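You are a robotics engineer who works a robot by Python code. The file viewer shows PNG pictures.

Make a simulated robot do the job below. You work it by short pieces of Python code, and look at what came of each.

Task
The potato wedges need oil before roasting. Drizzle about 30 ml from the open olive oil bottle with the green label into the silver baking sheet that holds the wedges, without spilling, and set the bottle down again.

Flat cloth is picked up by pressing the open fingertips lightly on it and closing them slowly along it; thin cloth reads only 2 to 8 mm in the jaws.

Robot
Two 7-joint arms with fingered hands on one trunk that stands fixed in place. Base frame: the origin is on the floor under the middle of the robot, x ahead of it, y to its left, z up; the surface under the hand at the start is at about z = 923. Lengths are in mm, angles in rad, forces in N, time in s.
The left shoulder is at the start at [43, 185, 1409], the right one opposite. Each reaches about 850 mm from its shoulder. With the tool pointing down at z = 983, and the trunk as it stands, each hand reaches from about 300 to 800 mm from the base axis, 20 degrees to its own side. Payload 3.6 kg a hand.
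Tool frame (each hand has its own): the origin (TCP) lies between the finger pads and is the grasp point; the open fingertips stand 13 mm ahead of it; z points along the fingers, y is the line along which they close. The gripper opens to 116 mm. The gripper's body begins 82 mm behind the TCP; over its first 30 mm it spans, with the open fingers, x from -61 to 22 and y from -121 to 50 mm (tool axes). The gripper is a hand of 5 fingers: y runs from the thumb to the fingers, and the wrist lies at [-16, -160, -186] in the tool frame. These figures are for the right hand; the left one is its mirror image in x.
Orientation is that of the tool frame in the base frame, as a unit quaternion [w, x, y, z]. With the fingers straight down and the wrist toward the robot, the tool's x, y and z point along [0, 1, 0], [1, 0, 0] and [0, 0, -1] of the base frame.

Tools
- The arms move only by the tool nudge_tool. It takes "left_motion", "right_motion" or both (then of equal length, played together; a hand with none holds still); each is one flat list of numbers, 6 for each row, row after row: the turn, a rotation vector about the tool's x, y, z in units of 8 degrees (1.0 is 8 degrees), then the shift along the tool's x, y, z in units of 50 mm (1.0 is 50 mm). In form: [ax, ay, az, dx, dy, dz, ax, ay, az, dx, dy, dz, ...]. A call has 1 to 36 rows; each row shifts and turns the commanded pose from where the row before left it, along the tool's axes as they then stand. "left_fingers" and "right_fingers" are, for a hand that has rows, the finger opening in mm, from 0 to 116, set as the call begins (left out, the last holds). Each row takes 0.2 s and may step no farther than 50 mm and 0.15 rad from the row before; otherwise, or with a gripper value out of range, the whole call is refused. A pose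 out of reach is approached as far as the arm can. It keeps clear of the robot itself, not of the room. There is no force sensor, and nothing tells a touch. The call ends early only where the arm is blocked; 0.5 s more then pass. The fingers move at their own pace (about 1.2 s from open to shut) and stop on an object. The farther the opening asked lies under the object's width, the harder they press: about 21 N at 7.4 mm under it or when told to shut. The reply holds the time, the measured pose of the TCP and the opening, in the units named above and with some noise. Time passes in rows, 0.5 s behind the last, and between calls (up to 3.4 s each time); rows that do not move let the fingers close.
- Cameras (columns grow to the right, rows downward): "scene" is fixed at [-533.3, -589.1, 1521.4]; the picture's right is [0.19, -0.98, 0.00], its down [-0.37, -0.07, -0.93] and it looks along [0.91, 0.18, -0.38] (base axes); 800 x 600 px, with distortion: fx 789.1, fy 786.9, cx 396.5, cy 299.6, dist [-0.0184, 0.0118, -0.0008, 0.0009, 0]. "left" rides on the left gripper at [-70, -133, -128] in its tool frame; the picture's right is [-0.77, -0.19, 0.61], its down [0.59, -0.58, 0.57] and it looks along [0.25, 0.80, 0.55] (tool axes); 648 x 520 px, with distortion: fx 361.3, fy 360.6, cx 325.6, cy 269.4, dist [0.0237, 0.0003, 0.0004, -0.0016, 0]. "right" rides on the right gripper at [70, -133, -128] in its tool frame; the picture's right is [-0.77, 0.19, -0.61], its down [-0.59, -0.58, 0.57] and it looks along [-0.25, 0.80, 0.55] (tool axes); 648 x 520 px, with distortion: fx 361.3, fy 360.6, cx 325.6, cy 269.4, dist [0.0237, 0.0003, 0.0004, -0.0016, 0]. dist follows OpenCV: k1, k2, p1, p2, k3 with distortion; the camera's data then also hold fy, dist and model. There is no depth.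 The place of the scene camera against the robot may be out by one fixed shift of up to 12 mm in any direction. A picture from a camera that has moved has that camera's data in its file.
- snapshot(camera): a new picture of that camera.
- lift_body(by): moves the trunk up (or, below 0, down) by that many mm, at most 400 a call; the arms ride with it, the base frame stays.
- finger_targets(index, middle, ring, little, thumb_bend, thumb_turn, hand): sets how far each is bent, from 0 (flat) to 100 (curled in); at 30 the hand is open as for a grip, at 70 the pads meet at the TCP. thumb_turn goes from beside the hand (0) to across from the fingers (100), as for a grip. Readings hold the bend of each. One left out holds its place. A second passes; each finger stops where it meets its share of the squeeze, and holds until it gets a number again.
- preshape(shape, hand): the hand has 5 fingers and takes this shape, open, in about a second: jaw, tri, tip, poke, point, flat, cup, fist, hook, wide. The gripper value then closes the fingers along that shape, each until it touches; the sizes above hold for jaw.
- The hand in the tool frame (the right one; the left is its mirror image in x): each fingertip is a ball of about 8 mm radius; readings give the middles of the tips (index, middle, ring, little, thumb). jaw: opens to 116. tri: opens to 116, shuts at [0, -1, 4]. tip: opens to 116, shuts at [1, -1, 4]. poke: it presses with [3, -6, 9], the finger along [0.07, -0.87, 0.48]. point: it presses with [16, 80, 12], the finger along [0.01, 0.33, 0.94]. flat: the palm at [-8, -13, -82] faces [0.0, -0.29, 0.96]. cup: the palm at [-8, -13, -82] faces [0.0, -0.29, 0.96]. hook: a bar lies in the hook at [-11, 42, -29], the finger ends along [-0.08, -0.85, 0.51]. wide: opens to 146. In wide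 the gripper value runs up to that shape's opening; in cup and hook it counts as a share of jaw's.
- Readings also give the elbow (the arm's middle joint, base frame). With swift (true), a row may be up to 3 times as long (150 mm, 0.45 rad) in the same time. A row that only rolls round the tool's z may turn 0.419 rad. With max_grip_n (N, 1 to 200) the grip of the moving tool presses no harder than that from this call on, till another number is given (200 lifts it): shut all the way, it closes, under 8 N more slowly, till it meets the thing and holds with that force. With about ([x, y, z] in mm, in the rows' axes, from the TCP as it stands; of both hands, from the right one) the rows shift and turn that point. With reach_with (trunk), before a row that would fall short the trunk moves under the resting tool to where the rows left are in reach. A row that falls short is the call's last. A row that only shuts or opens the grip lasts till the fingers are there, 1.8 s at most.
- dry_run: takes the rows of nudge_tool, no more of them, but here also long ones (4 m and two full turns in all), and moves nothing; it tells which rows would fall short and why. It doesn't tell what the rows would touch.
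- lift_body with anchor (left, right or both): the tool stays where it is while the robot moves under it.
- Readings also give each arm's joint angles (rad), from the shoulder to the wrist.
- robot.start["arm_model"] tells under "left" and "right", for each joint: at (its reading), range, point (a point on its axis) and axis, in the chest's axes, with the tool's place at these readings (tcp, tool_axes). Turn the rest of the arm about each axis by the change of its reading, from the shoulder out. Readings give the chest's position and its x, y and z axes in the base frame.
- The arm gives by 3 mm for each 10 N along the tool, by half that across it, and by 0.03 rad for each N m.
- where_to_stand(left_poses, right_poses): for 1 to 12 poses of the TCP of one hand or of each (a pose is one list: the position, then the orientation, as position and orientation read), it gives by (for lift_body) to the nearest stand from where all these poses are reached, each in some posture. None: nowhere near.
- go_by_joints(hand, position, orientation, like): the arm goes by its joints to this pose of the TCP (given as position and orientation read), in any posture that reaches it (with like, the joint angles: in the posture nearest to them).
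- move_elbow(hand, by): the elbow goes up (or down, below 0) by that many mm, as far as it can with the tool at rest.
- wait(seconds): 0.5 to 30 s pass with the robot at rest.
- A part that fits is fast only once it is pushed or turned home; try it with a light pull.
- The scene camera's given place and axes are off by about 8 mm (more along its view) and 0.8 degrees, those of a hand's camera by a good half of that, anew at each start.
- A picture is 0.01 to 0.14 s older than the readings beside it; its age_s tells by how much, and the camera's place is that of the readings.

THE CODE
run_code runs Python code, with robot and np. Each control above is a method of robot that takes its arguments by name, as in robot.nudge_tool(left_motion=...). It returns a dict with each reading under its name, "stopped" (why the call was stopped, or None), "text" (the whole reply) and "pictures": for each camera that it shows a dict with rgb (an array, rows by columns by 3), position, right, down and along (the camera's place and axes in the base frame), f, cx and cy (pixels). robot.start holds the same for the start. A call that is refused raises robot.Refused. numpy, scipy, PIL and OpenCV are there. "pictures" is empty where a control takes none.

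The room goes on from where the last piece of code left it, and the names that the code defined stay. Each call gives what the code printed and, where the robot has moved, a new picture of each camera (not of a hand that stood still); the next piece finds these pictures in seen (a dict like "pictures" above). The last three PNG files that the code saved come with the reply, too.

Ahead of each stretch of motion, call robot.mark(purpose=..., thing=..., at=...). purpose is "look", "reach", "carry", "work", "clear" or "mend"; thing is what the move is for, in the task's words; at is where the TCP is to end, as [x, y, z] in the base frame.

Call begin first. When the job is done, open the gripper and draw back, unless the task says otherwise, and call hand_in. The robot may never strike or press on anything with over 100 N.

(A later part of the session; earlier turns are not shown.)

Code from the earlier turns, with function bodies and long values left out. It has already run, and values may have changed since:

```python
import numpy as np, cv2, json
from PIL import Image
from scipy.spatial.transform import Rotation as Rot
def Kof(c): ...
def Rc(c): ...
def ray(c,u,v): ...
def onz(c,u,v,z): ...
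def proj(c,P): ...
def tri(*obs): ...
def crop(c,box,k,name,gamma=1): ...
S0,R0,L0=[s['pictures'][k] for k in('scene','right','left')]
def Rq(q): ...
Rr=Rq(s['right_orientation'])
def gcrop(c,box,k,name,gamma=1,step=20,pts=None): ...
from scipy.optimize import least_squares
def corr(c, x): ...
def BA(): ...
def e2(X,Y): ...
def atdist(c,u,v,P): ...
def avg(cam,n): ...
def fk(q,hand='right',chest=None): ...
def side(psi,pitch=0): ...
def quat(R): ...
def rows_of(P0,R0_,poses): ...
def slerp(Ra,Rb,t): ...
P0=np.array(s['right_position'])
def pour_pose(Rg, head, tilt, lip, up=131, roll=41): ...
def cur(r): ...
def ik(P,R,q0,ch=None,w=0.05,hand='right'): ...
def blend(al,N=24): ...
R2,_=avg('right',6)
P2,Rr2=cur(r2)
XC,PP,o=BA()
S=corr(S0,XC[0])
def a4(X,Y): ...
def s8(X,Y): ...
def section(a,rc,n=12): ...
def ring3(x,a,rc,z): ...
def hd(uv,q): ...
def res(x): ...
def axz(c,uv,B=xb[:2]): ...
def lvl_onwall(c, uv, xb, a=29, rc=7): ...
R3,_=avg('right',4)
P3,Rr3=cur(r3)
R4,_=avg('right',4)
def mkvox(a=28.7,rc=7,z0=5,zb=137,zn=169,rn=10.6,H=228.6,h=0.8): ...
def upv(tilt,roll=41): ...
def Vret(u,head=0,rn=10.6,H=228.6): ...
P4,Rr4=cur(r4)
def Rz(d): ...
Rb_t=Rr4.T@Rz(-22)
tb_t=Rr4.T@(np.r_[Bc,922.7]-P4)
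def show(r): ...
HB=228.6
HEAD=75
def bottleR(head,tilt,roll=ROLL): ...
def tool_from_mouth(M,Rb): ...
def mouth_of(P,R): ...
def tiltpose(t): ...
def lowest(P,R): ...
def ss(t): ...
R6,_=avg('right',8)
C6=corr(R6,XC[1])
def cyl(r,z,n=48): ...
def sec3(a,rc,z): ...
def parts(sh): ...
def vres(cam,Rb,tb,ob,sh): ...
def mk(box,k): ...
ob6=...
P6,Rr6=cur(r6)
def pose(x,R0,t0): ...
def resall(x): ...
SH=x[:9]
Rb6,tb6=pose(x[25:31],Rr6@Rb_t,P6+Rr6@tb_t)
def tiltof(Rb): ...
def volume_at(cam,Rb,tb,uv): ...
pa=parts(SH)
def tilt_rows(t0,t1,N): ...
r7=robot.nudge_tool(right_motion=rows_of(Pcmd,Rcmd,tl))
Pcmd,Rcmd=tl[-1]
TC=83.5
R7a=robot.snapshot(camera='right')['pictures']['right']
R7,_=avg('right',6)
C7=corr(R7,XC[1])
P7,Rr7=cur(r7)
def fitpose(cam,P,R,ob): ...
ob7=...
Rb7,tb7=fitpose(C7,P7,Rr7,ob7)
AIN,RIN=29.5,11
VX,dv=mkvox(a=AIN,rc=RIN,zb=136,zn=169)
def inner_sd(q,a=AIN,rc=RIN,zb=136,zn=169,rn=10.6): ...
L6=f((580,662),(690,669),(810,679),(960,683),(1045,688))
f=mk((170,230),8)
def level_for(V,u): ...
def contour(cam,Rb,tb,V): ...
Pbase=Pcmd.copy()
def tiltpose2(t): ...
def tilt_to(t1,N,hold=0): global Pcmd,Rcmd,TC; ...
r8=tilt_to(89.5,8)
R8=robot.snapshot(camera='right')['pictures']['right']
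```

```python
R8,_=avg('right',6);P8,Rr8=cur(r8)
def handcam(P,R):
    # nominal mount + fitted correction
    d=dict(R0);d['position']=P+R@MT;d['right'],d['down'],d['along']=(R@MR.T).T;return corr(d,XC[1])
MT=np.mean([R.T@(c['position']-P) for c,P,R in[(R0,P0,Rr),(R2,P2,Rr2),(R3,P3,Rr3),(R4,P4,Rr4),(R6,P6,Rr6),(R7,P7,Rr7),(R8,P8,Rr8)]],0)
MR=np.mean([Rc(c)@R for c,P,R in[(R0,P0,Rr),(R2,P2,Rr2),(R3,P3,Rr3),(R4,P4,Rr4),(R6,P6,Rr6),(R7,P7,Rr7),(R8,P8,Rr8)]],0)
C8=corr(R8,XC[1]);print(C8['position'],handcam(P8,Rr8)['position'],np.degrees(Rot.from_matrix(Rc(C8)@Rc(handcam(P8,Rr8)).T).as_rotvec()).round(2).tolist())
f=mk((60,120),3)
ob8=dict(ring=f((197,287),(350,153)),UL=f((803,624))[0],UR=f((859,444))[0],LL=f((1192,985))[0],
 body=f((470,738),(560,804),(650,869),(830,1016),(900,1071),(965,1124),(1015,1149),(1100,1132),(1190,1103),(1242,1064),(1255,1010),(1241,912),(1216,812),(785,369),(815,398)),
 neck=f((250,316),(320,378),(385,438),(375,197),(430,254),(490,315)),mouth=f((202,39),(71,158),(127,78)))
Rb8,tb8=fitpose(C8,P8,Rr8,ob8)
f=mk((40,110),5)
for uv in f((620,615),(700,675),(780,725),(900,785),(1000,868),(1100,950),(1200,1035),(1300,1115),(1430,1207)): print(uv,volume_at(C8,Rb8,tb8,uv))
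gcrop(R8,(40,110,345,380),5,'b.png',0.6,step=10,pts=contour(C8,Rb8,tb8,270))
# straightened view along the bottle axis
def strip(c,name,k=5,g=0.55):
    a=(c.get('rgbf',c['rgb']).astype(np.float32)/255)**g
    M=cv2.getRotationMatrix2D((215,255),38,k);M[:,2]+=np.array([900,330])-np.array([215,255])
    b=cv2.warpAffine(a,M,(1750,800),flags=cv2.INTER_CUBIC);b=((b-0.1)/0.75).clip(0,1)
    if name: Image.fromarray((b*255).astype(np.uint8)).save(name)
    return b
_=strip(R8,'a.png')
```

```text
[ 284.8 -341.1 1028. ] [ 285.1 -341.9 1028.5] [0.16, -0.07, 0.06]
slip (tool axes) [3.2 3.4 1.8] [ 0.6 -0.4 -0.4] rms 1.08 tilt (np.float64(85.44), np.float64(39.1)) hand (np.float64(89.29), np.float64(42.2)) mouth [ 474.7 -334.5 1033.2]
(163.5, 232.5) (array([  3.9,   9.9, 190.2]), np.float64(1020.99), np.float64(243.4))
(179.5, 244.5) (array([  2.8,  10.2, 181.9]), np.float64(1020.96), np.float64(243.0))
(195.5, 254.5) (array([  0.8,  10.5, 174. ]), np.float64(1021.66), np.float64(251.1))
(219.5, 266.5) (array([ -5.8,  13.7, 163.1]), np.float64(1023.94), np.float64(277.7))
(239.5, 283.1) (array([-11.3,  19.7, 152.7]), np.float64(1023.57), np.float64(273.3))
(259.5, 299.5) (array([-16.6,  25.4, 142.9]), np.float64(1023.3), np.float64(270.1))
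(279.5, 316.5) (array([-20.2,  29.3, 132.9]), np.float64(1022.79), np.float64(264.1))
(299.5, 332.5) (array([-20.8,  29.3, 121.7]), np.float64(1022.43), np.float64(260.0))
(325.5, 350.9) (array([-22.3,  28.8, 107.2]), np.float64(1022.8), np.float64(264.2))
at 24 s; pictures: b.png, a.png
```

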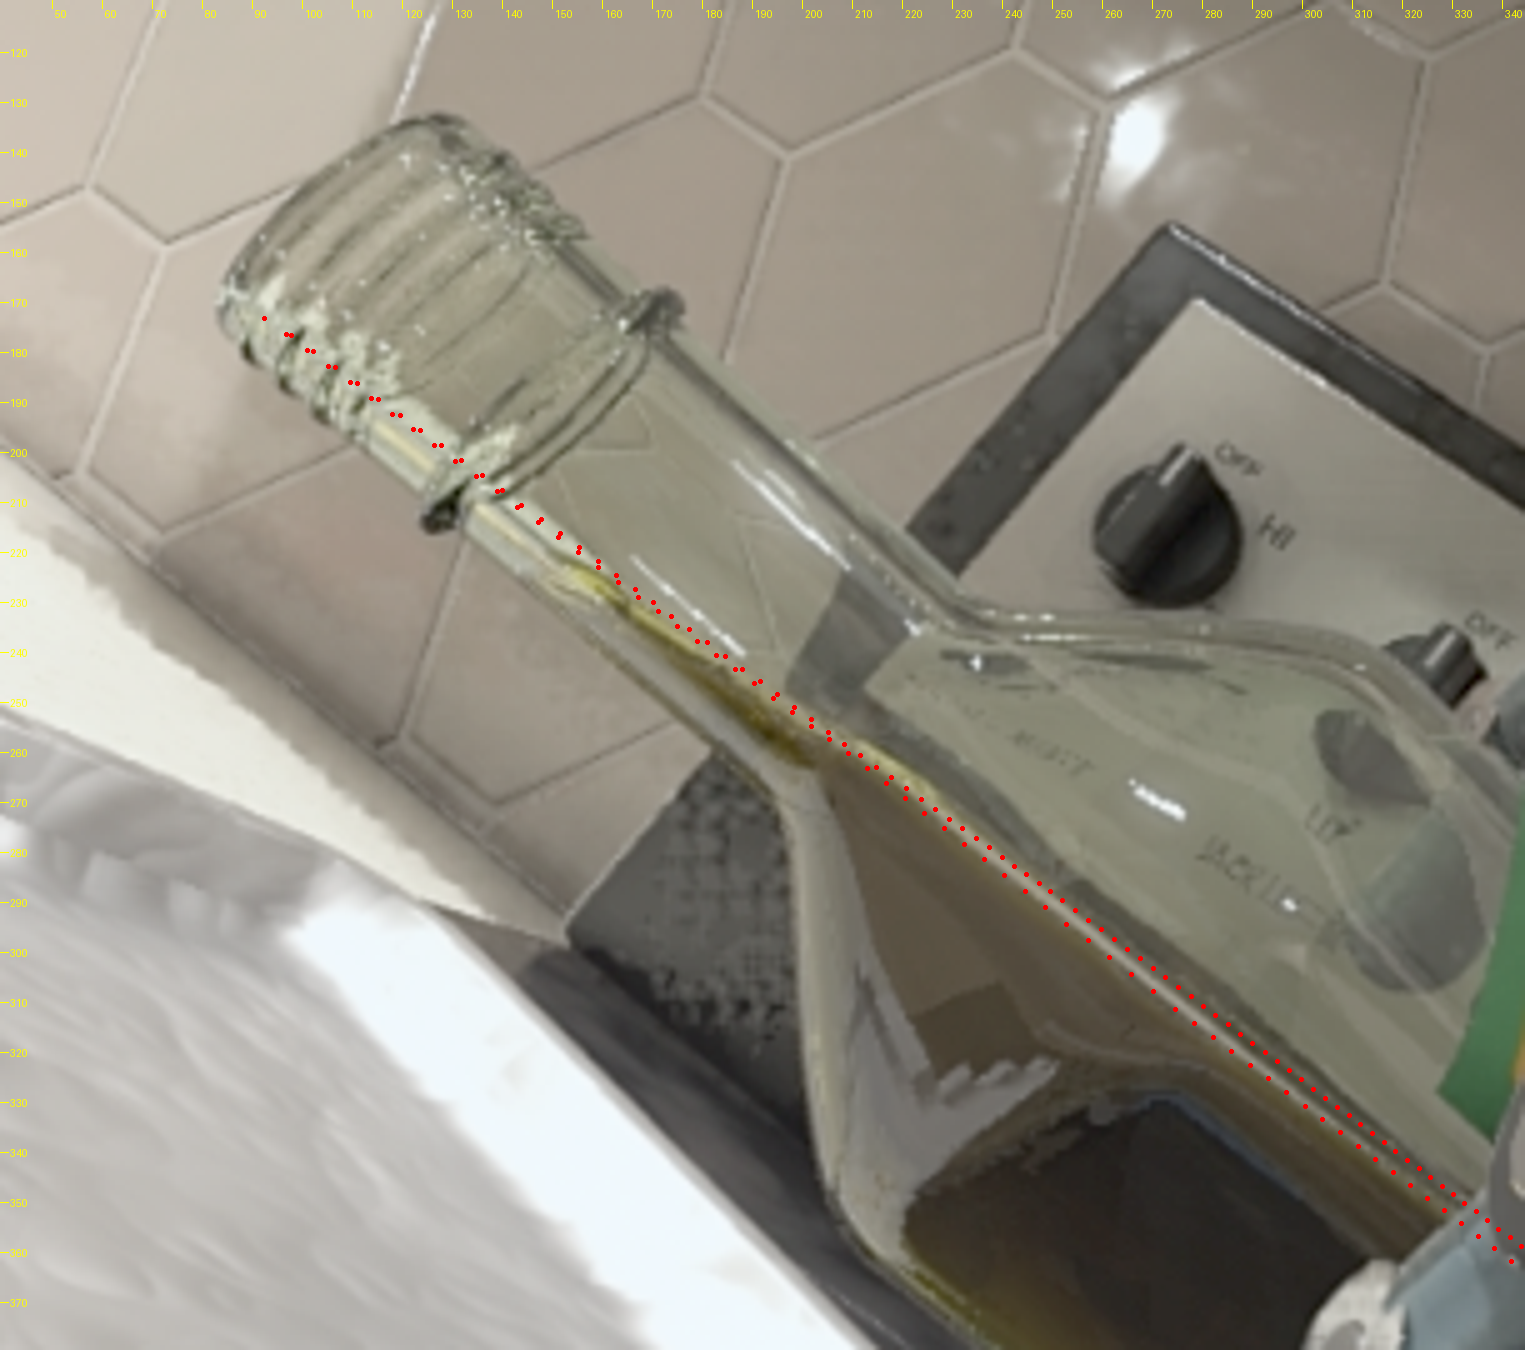

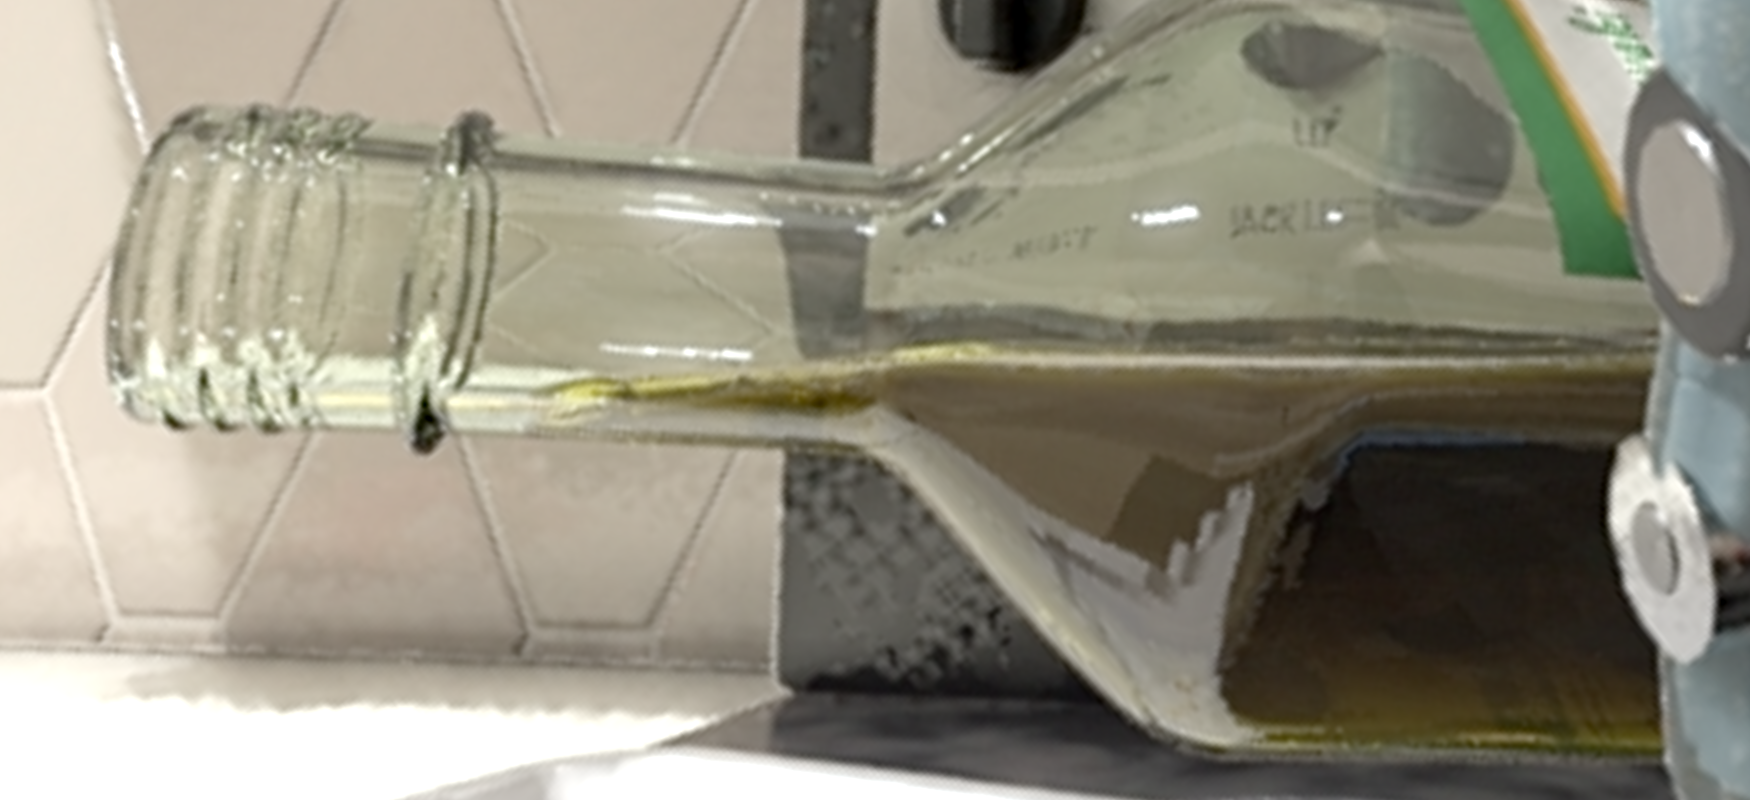

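```python
log=[]
r9=tilt_to(90.9,3,hold=4)
sn=robot.snapshot(camera='right');R9=sn['pictures']['right'];print(sn.keys(),R9['age_s']);log.append((r9,R9))
b=np.vstack([strip(R8,None)[60:560],strip(R9,None)[60:800]]);Image.fromarray((b*255).astype(np.uint8)).save('a.png')
```

```text
t 26.0 [ 437.9 -463.6 1021.8] hand tilt (np.float64(90.61), np.float64(41.9)) None [-7.0, -500.1, 1229.5]
dict_keys(['stopped', 'text', 'taken', 'pictures']) 0.035
at 27 s; pictures: scene, a.png
```

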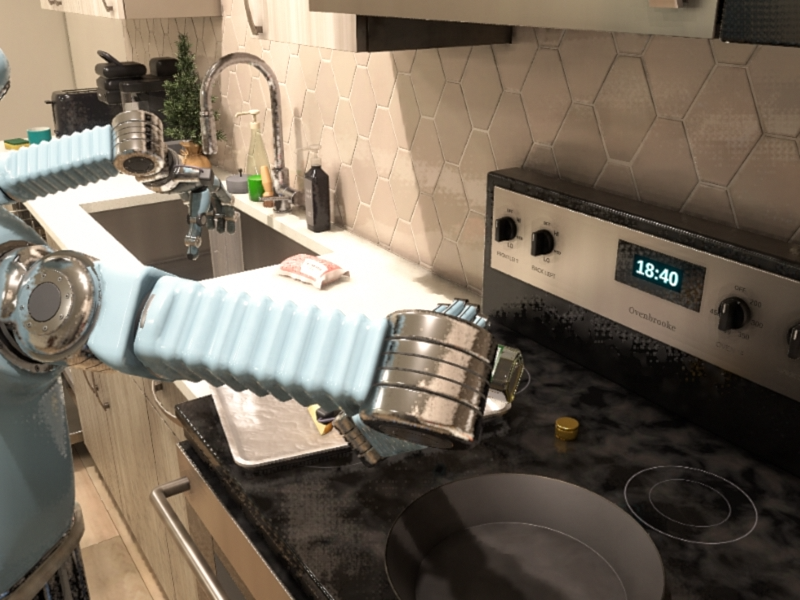

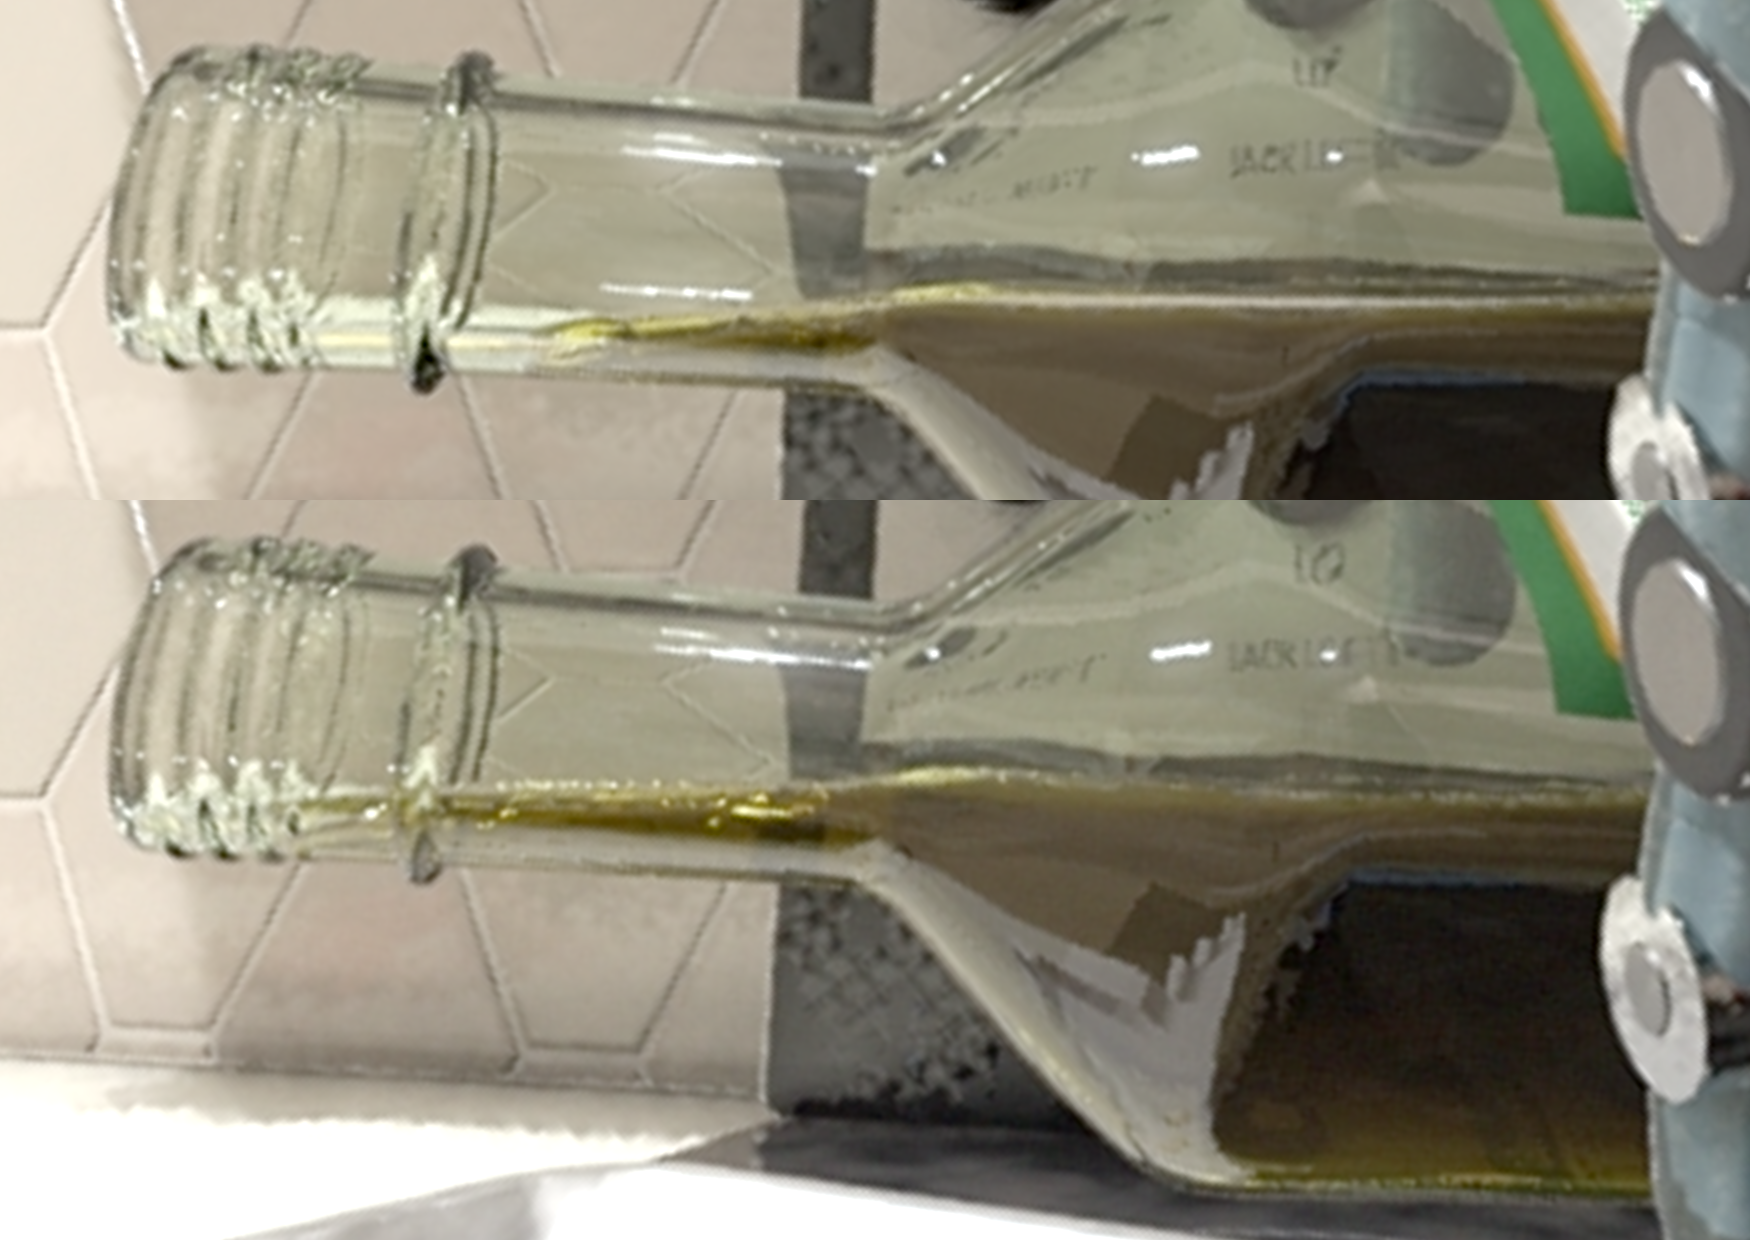

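```python
R10=robot.snapshot(camera='right')['pictures']['right']
b=np.vstack([strip(R9,None)[60:560],strip(R10,None)[60:800]]);Image.fromarray((b*255).astype(np.uint8)).save('a.png')
gcrop(R10,(0,100,500,520),3,'b.png',0.6)
```

```text
at 27 s; pictures: a.png, b.png
```

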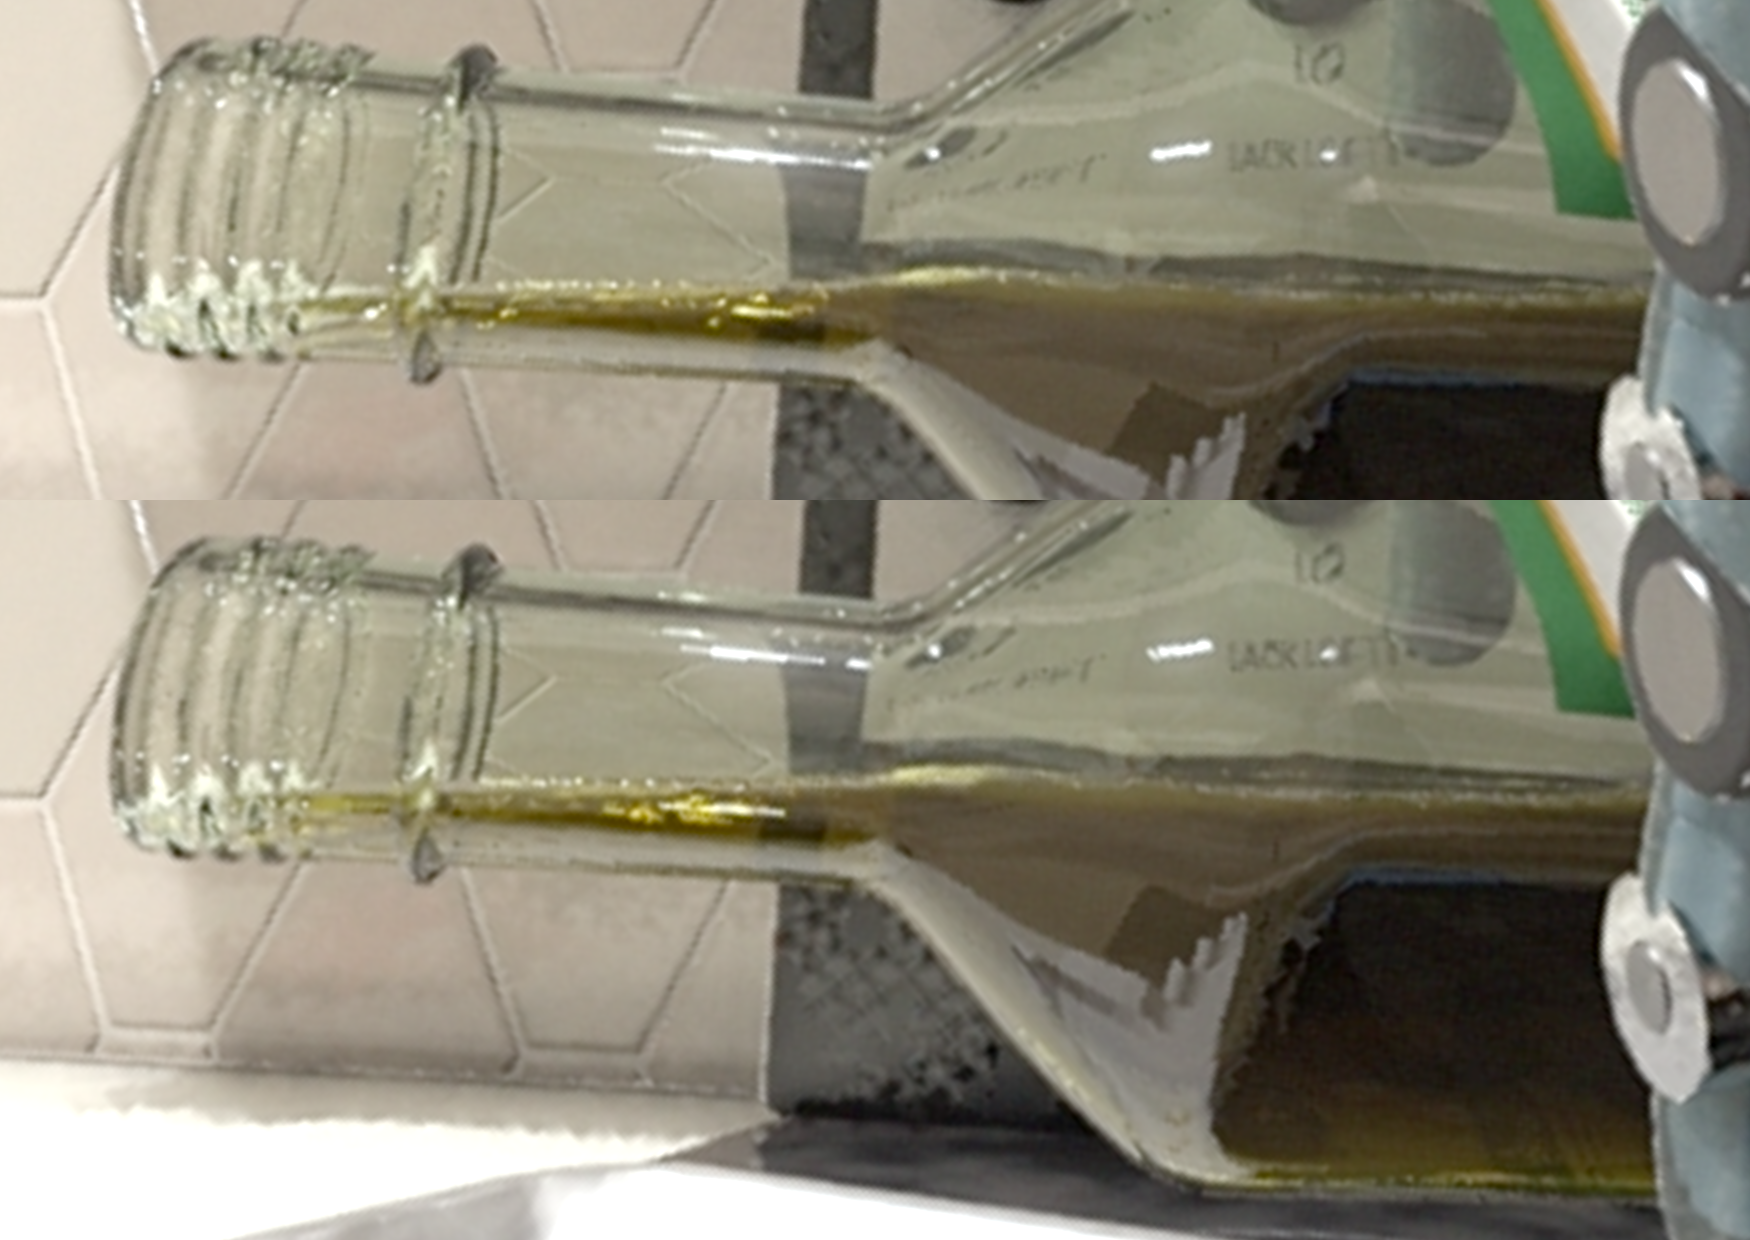

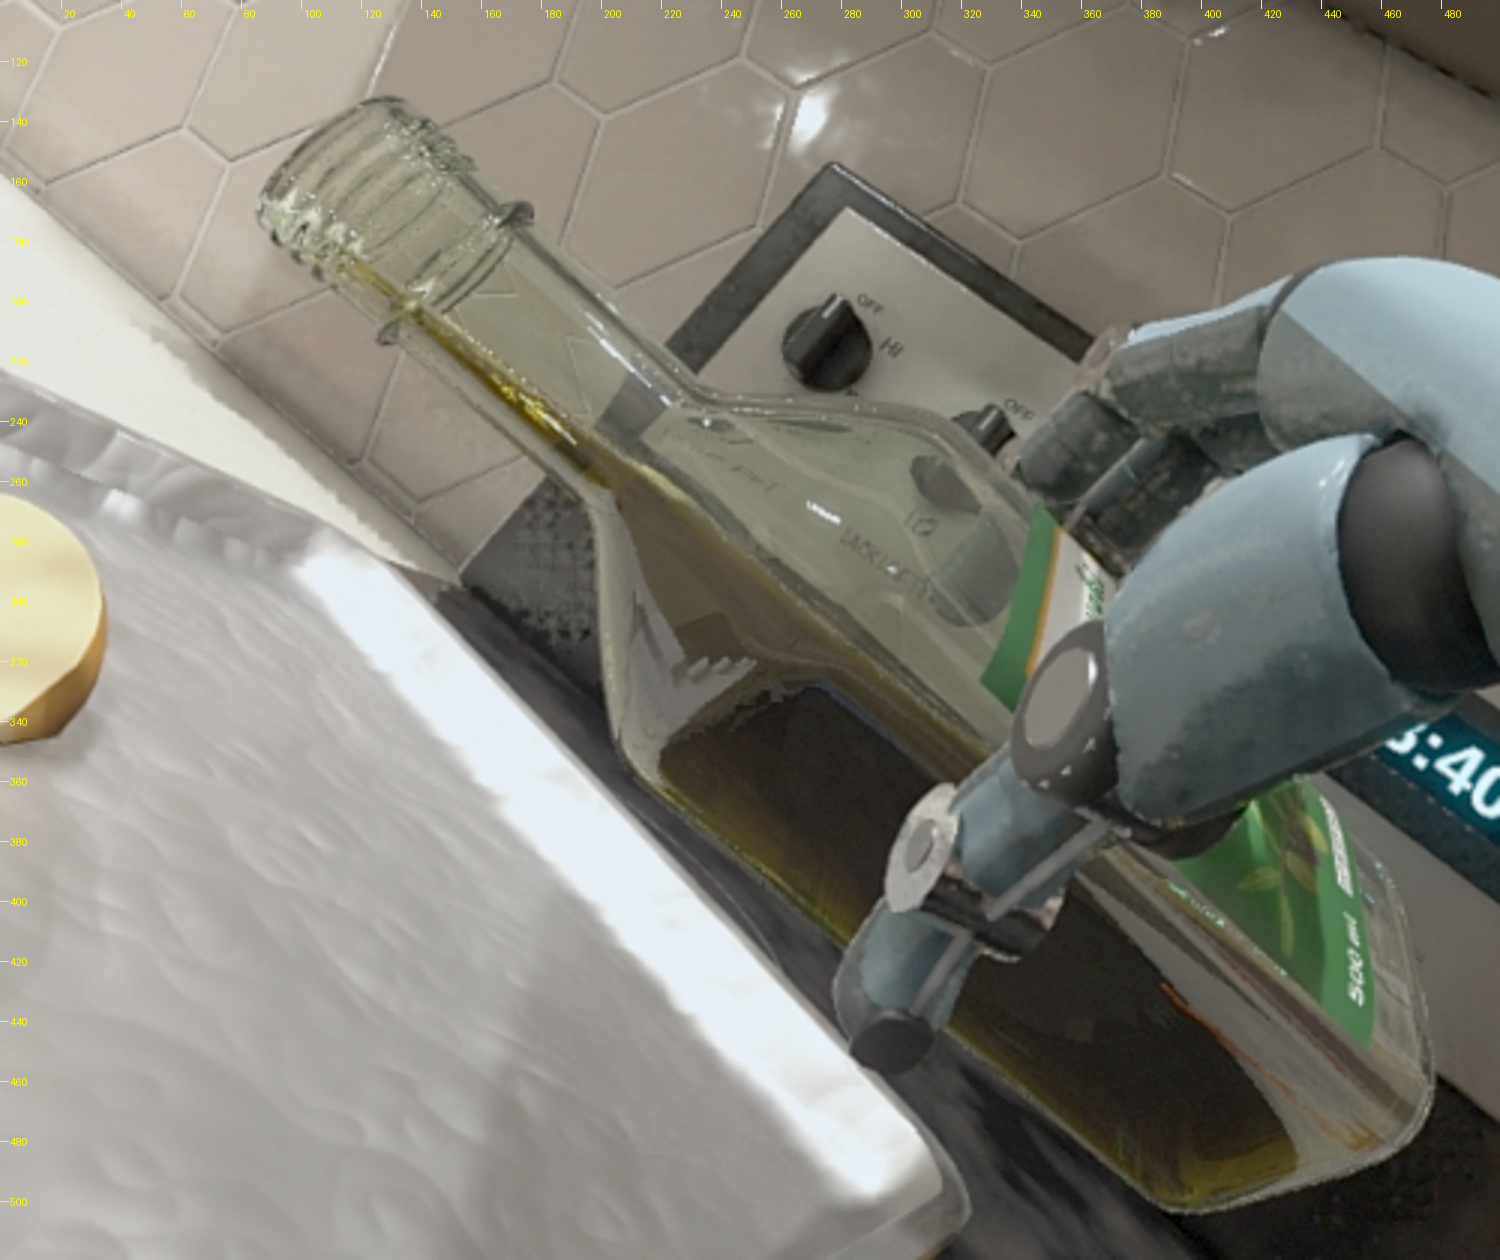

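```python
r11=tilt_to(91.9,3,hold=5)
R11=robot.snapshot(camera='right')['pictures']['right']
b=np.vstack([strip(R10,None)[60:560],strip(R11,None)[60:800]]);Image.fromarray((b*255).astype(np.uint8)).save('a.png')
gcrop(R11,(0,100,500,520),3,'b.png',0.6)
```

```text
t 28.6 [ 438.  -463.8 1020.3] hand tilt (np.float64(91.77), np.float64(42.0)) None [-7.0, -500.1, 1229.5]
at 29 s; pictures: scene, a.png, b.png
```

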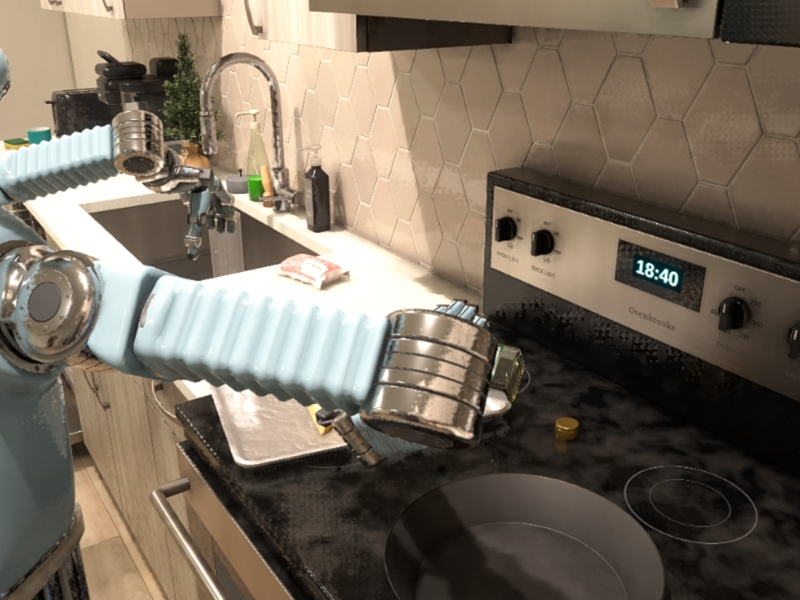

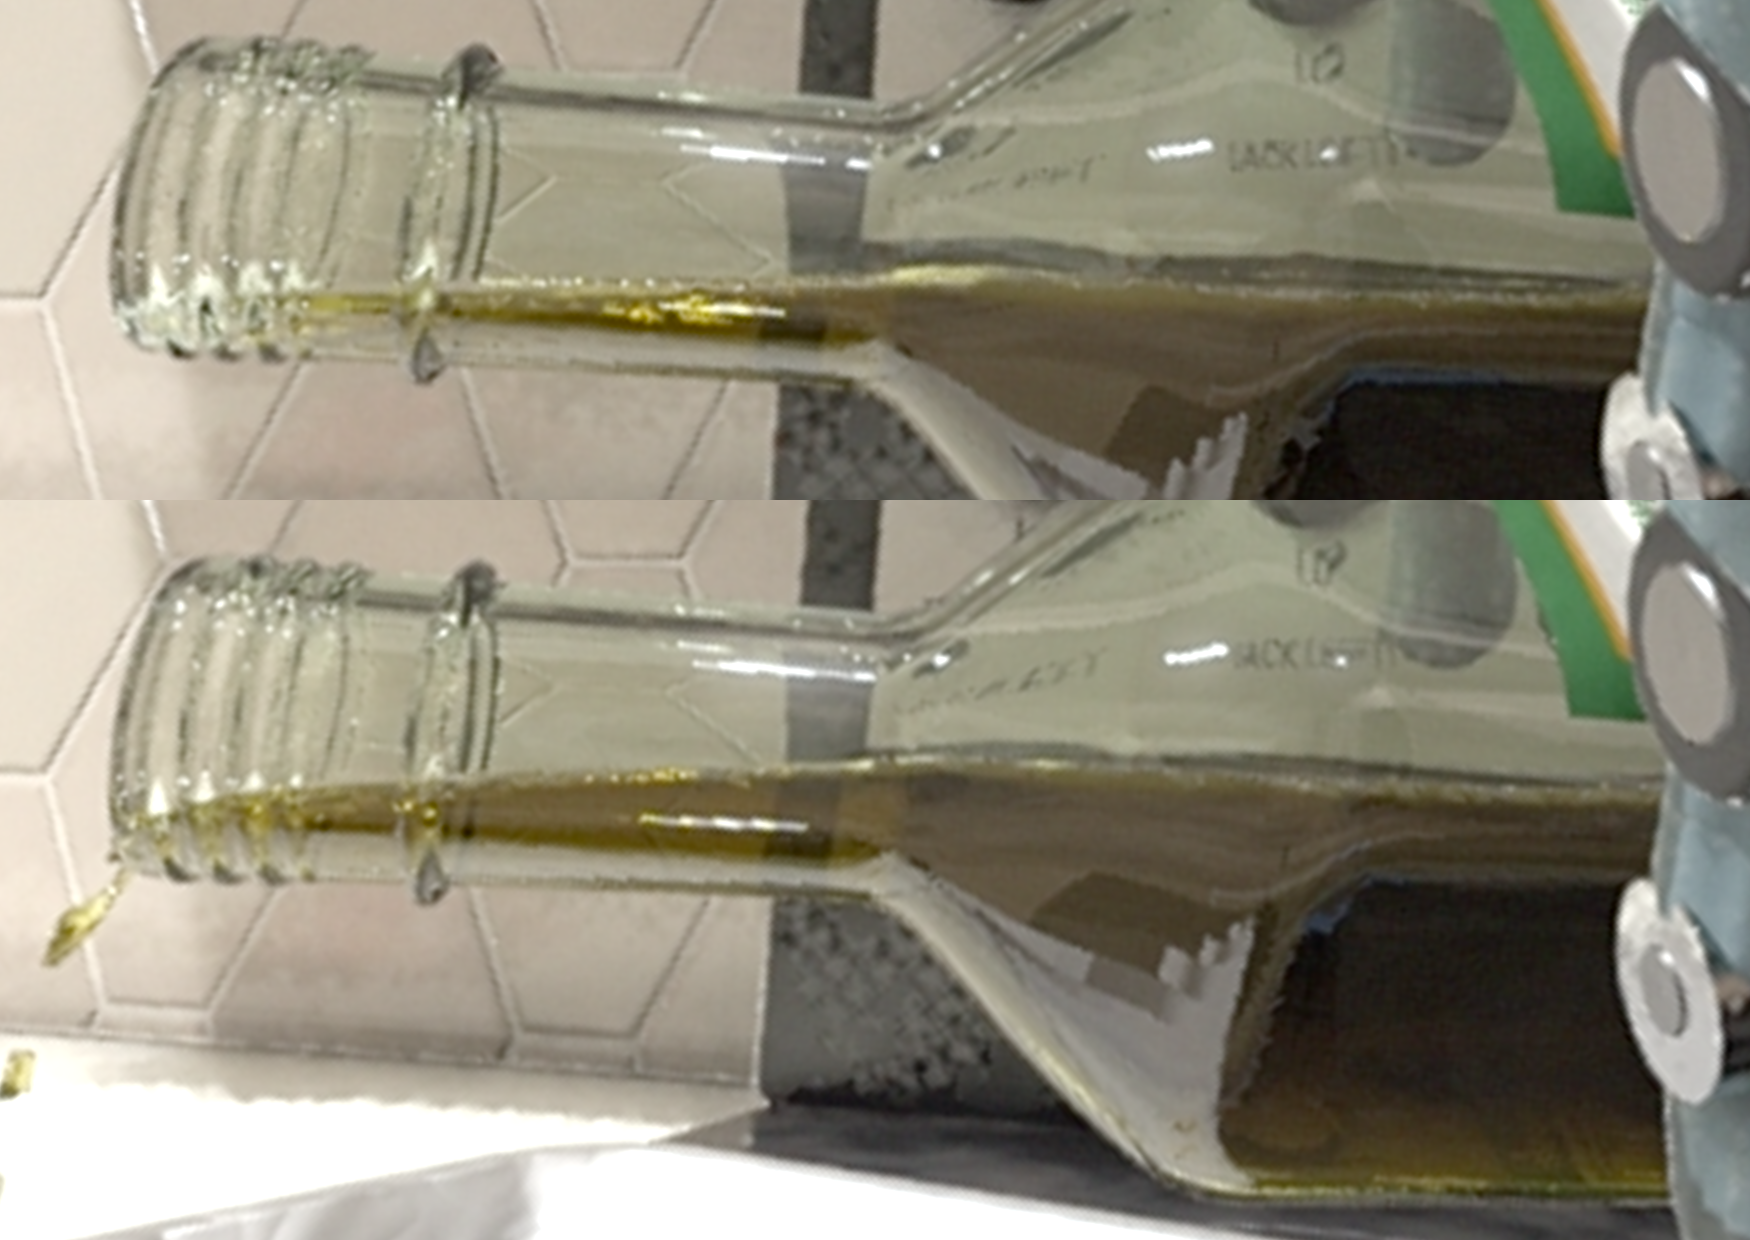

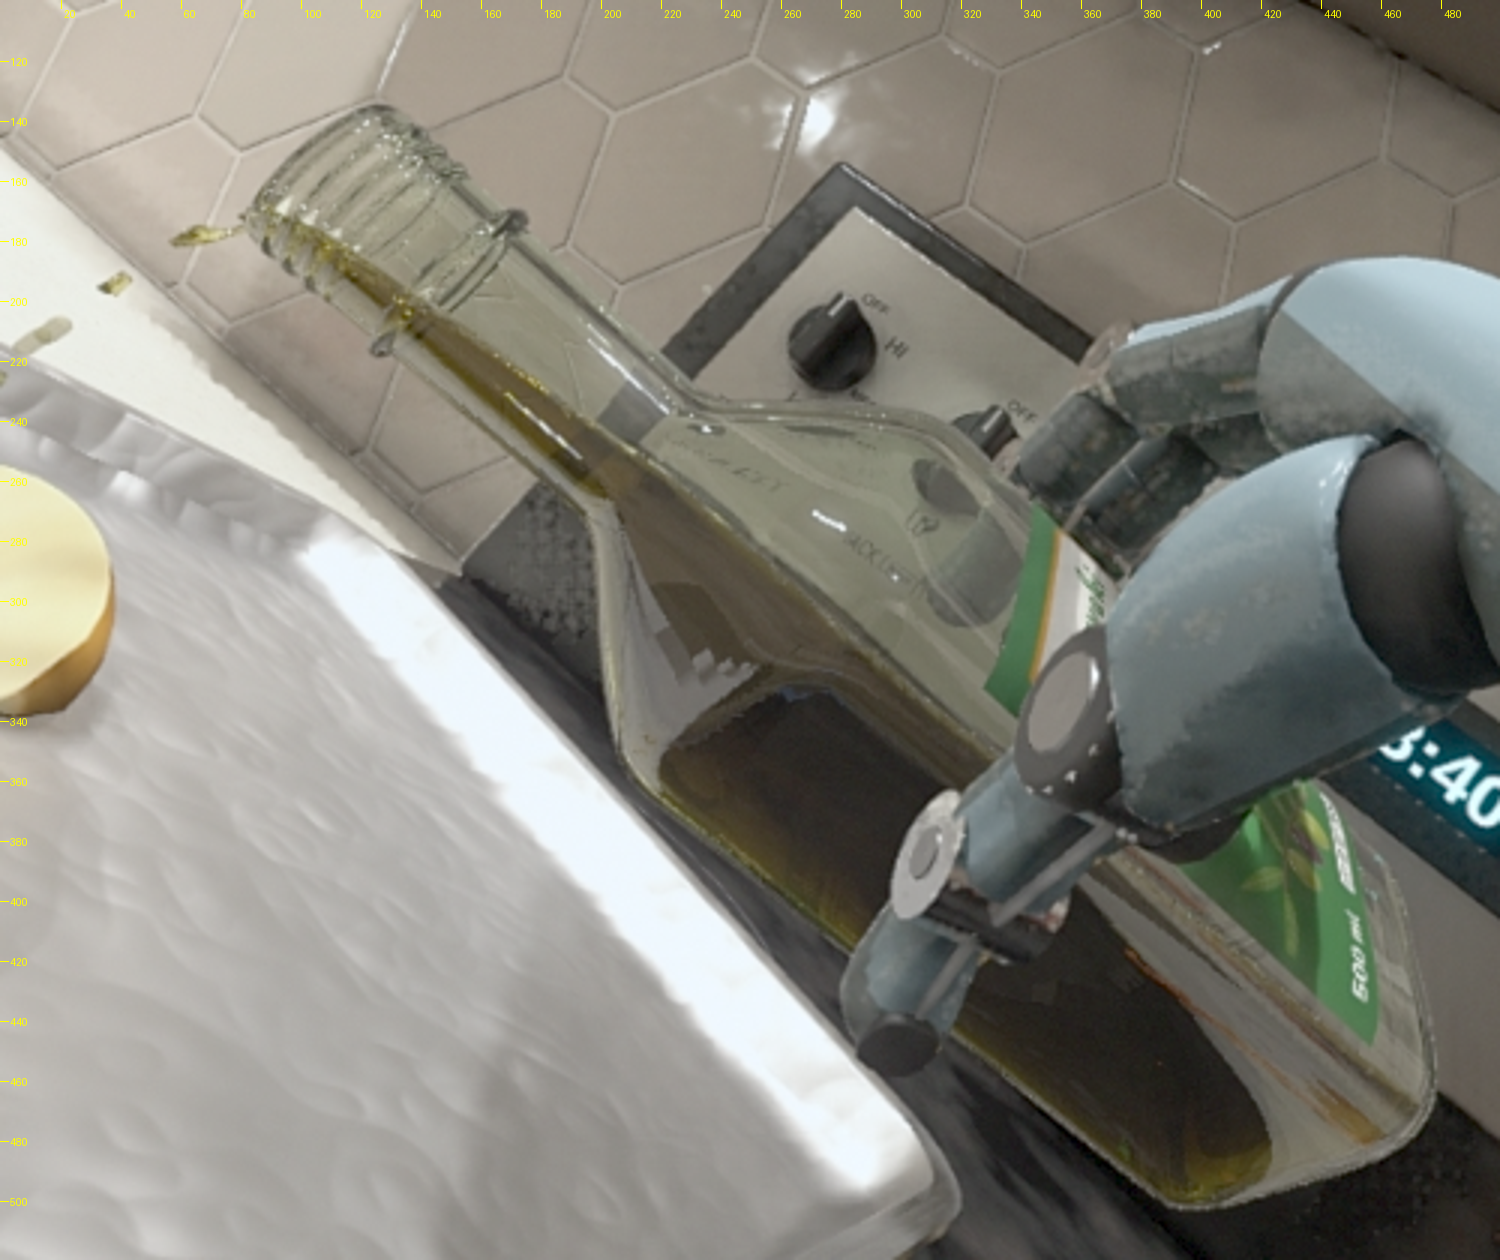

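```python
from scipy.ndimage import map_coordinates,gaussian_filter,gaussian_filter1d
def F(c): return c.get('rgbf',c['rgb']).astype(np.float32)
def feat(c,kind):
    a=F(c)
    if kind=='g': return gaussian_filter((a[...,1]-(a[...,0]+a[...,2])/2)/(a.sum(2)+30)*300,.6)
    g=(a.mean(2)/255)**.55*255;return gaussian_filter(g,.6)-gaussian_filter(g,3)
def shift(ref,c,uv,kind,h=7,S_=7):
    A,B=feat(ref,kind),feat(c,kind);u,v=int(round(uv[0])),int(round(uv[1]));k=8
    t=cv2.resize(A[v-h:v+h+1,u-h:u+h+1],None,fx=k,fy=k,interpolation=cv2.INTER_CUBIC)
    w=cv2.resize(B[v-h-S_:v+h+S_+1,u-h-S_:u+h+S_+1],None,fx=k,fy=k,interpolation=cv2.INTER_CUBIC)
    m=cv2.matchTemplate(w,t,cv2.TM_CCOEFF_NORMED);j,i=np.unravel_index(m.argmax(),m.shape)
    return np.array([i/k-S_,j/k-S_]),m.max()
FE=[((172,171),'i',7,(None,'ring')),((128,212),'i',7,(None,'ring')),((128,140),'i',9,(None,'mouth')),((232,233),'i',9,None),((198,268),'i',9,None),((209,353),'i',10,None),
    ((329,327),'g',6,None),((346,270),'g',6,None),((456,444),'g',7,None),((396,498),'i',11,None),((470,468),'i',11,None)]
# bottle-frame places of these patches: where the reference ray comes nearest the surface
def surf(uv):
    o,d=ray(C8,*uv);ts=np.arange(60,330,.2);q=(o+ts[:,None]*d-tb8)@Rb8;sd=np.maximum(inner_sd(q)-2.5,np.maximum(-q[:,2],q[:,2]-228.6))
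    return q[(sd<0).argmax()] if (sd<-4).any() else q[sd.argmin()]
FQ=np.array([surf(f_[0]) for f_ in FE])
Rc8=Rc(C8)@Rb8;tc8=Rc(C8)@(tb8-C8['position'])
def track(c):
    cam=corr(c,XC[1]);sh=[shift(R8,c,uv,k,h) for uv,k,h,_ in FE]
    uv=np.array([f_[0] for f_ in FE])+np.array([a for a,_ in sh]);w=np.array([max(0,(b-.4)/.6) for _,b in sh])
    Ra=Rc(cam).T@Rc8;ta=cam['position']+Rc(cam).T@tc8
    def rs(x):
        R,t=pose(x,Ra,ta);return np.r_[((proj(cam,FQ@R.T+t)-uv)*w[:,None]).ravel()/.4,x[:3]/.015,x[3:]/1.]
    o=least_squares(rs,np.zeros(6),loss='soft_l1',x_scale=[.01]*3+[1]*3)
    return (cam,)+pose(o.x,Ra,ta)+(np.sqrt((o.fun[:-6]**2).mean())*.4,)
def oil_line(c):
    a=F(c);ch=gaussian_filter((a[...,0]-a[...,2])/(a[...,0]+a[...,2]+10),.7);out=[]
    e=np.array([np.cos(np.radians(38)),np.sin(np.radians(38))]);n=np.array([-e[1],e[0]]);c0=np.array([215,255.])
    dd=np.arange(-8,20,.1)
    for s_ in np.arange(50,141,10):
        pr=np.mean([map_coordinates(ch,((c0+e*(s_+k))[None]+dd[:,None]*n)[:,::-1].T,order=1) for k in np.arange(-5,5.1)],0)
        lo=np.median(pr[:30]);i0=pr.argmax();hi=np.percentile(pr,88);i=np.argmax(pr>(lo+hi)/2)
        out.append(c0+e*s_+dd[i]*n)
    return out
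def measure(c,name=''):
    cam,Rb,tb,e=track(c);v=np.array([volume_at(cam,Rb,tb,uv)[2] for uv in oil_line(c)])
    print(name,'tilt',tiltof(Rb)[0],'rms %.2f'%e,'V',v.round(0),'mean %.1f'%v.mean());return v.mean()
for n,c in(('8',R8),('9',R9),('10',R10),('11',R11)): measure(c,n)
gcrop(R11,(170,200,350,390),7,'b.png',0.6,step=10,pts=oil_line(R11))
```

```text
8 tilt 85.44 rms 0.00 V [271. 271. 268. 266. 291. 288. 269. 268. 269. 273.] mean 273.4
9 tilt 86.37 rms 0.16 V [281. 280. 273. 270. 276. 276. 271. 271. 275. 279.] mean 275.1
10 tilt 86.41 rms 0.18 V [281. 276. 272. 268. 271. 270. 269. 267. 269. 275.] mean 271.9
11 tilt 88.22 rms 0.28 V [283. 282. 280. 274. 273. 276. 276. 271. 278. 278.] mean 277.2
at 29 s; pictures: b.png
```

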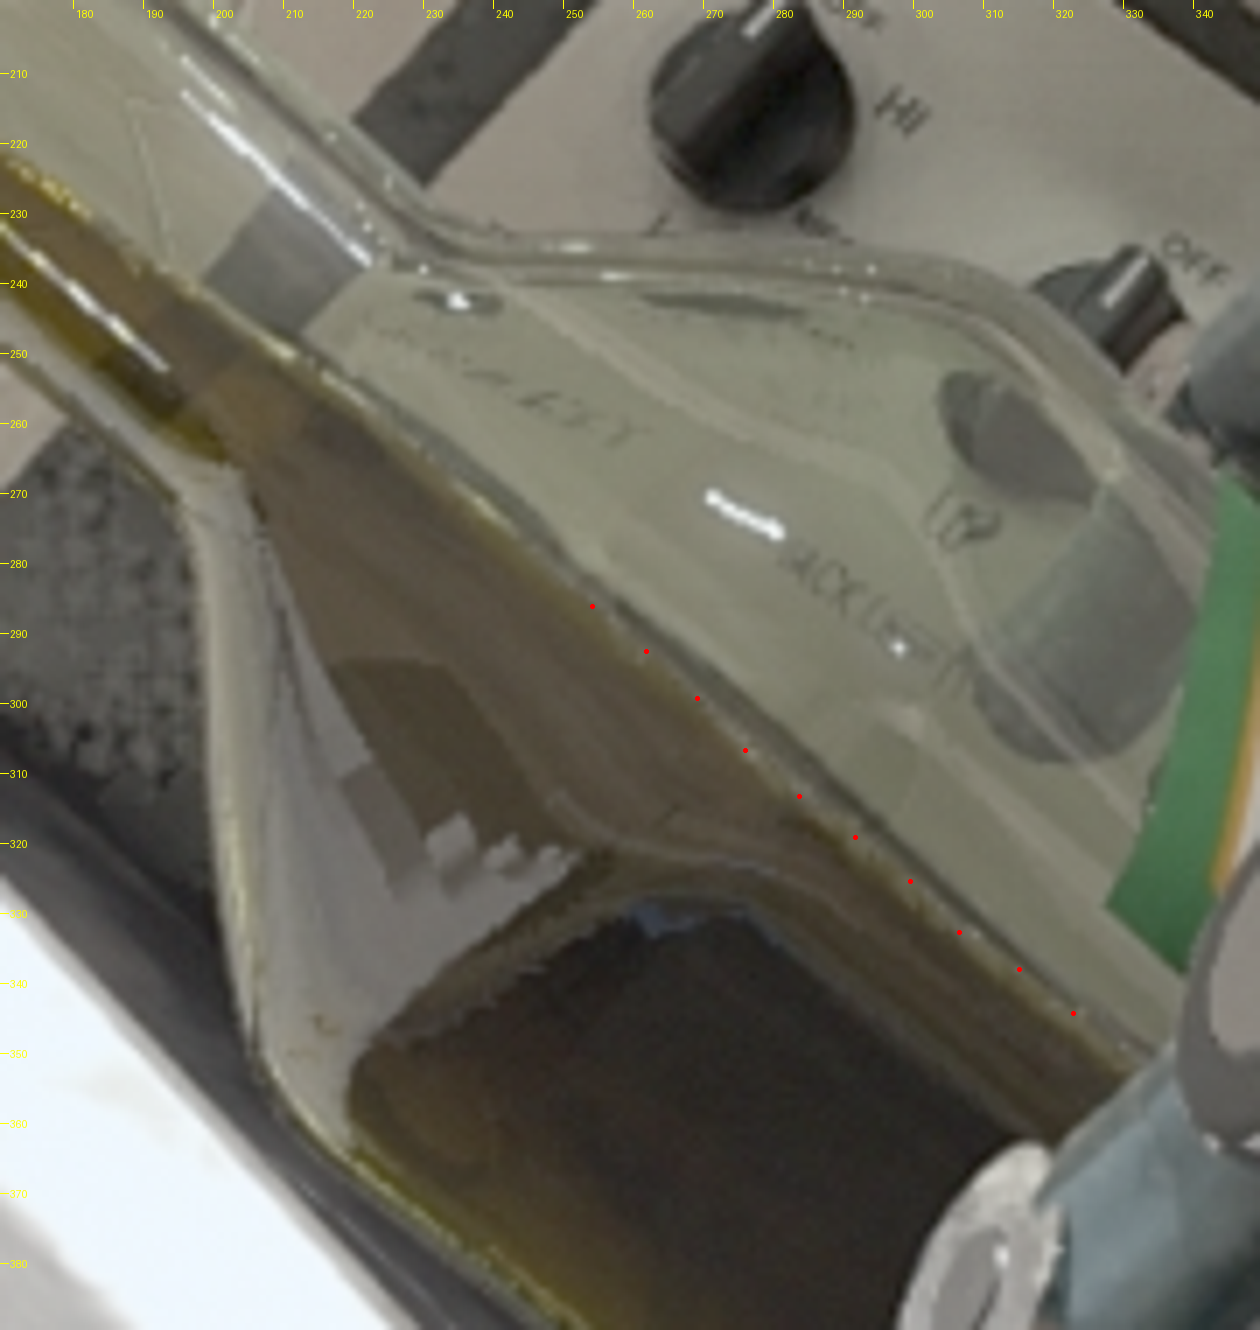

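```python
R12=robot.snapshot(camera='right')['pictures']['right']
w=robot.wait(seconds=1.0);R13=robot.snapshot(camera='right')['pictures']['right'];print(w['time_s'])
measure(R12,'12');measure(R13,'13')
b=np.vstack([strip(R12,None)[60:560],strip(R13,None)[60:800]]);Image.fromarray((b*255).astype(np.uint8)).save('a.png')
gcrop(R13,(0,100,500,520),3,'b.png',0.6,pts=oil_line(R13))
```

```text
35.1
12 tilt 87.68 rms 0.24 V [262. 257. 254. 252. 253. 256. 256. 256. 256. 261.] mean 256.2
13 tilt 87.69 rms 0.22 V [259. 256. 255. 252. 252. 255. 255. 255. 254. 258.] mean 255.1
at 36 s; pictures: scene, a.png, b.png
```

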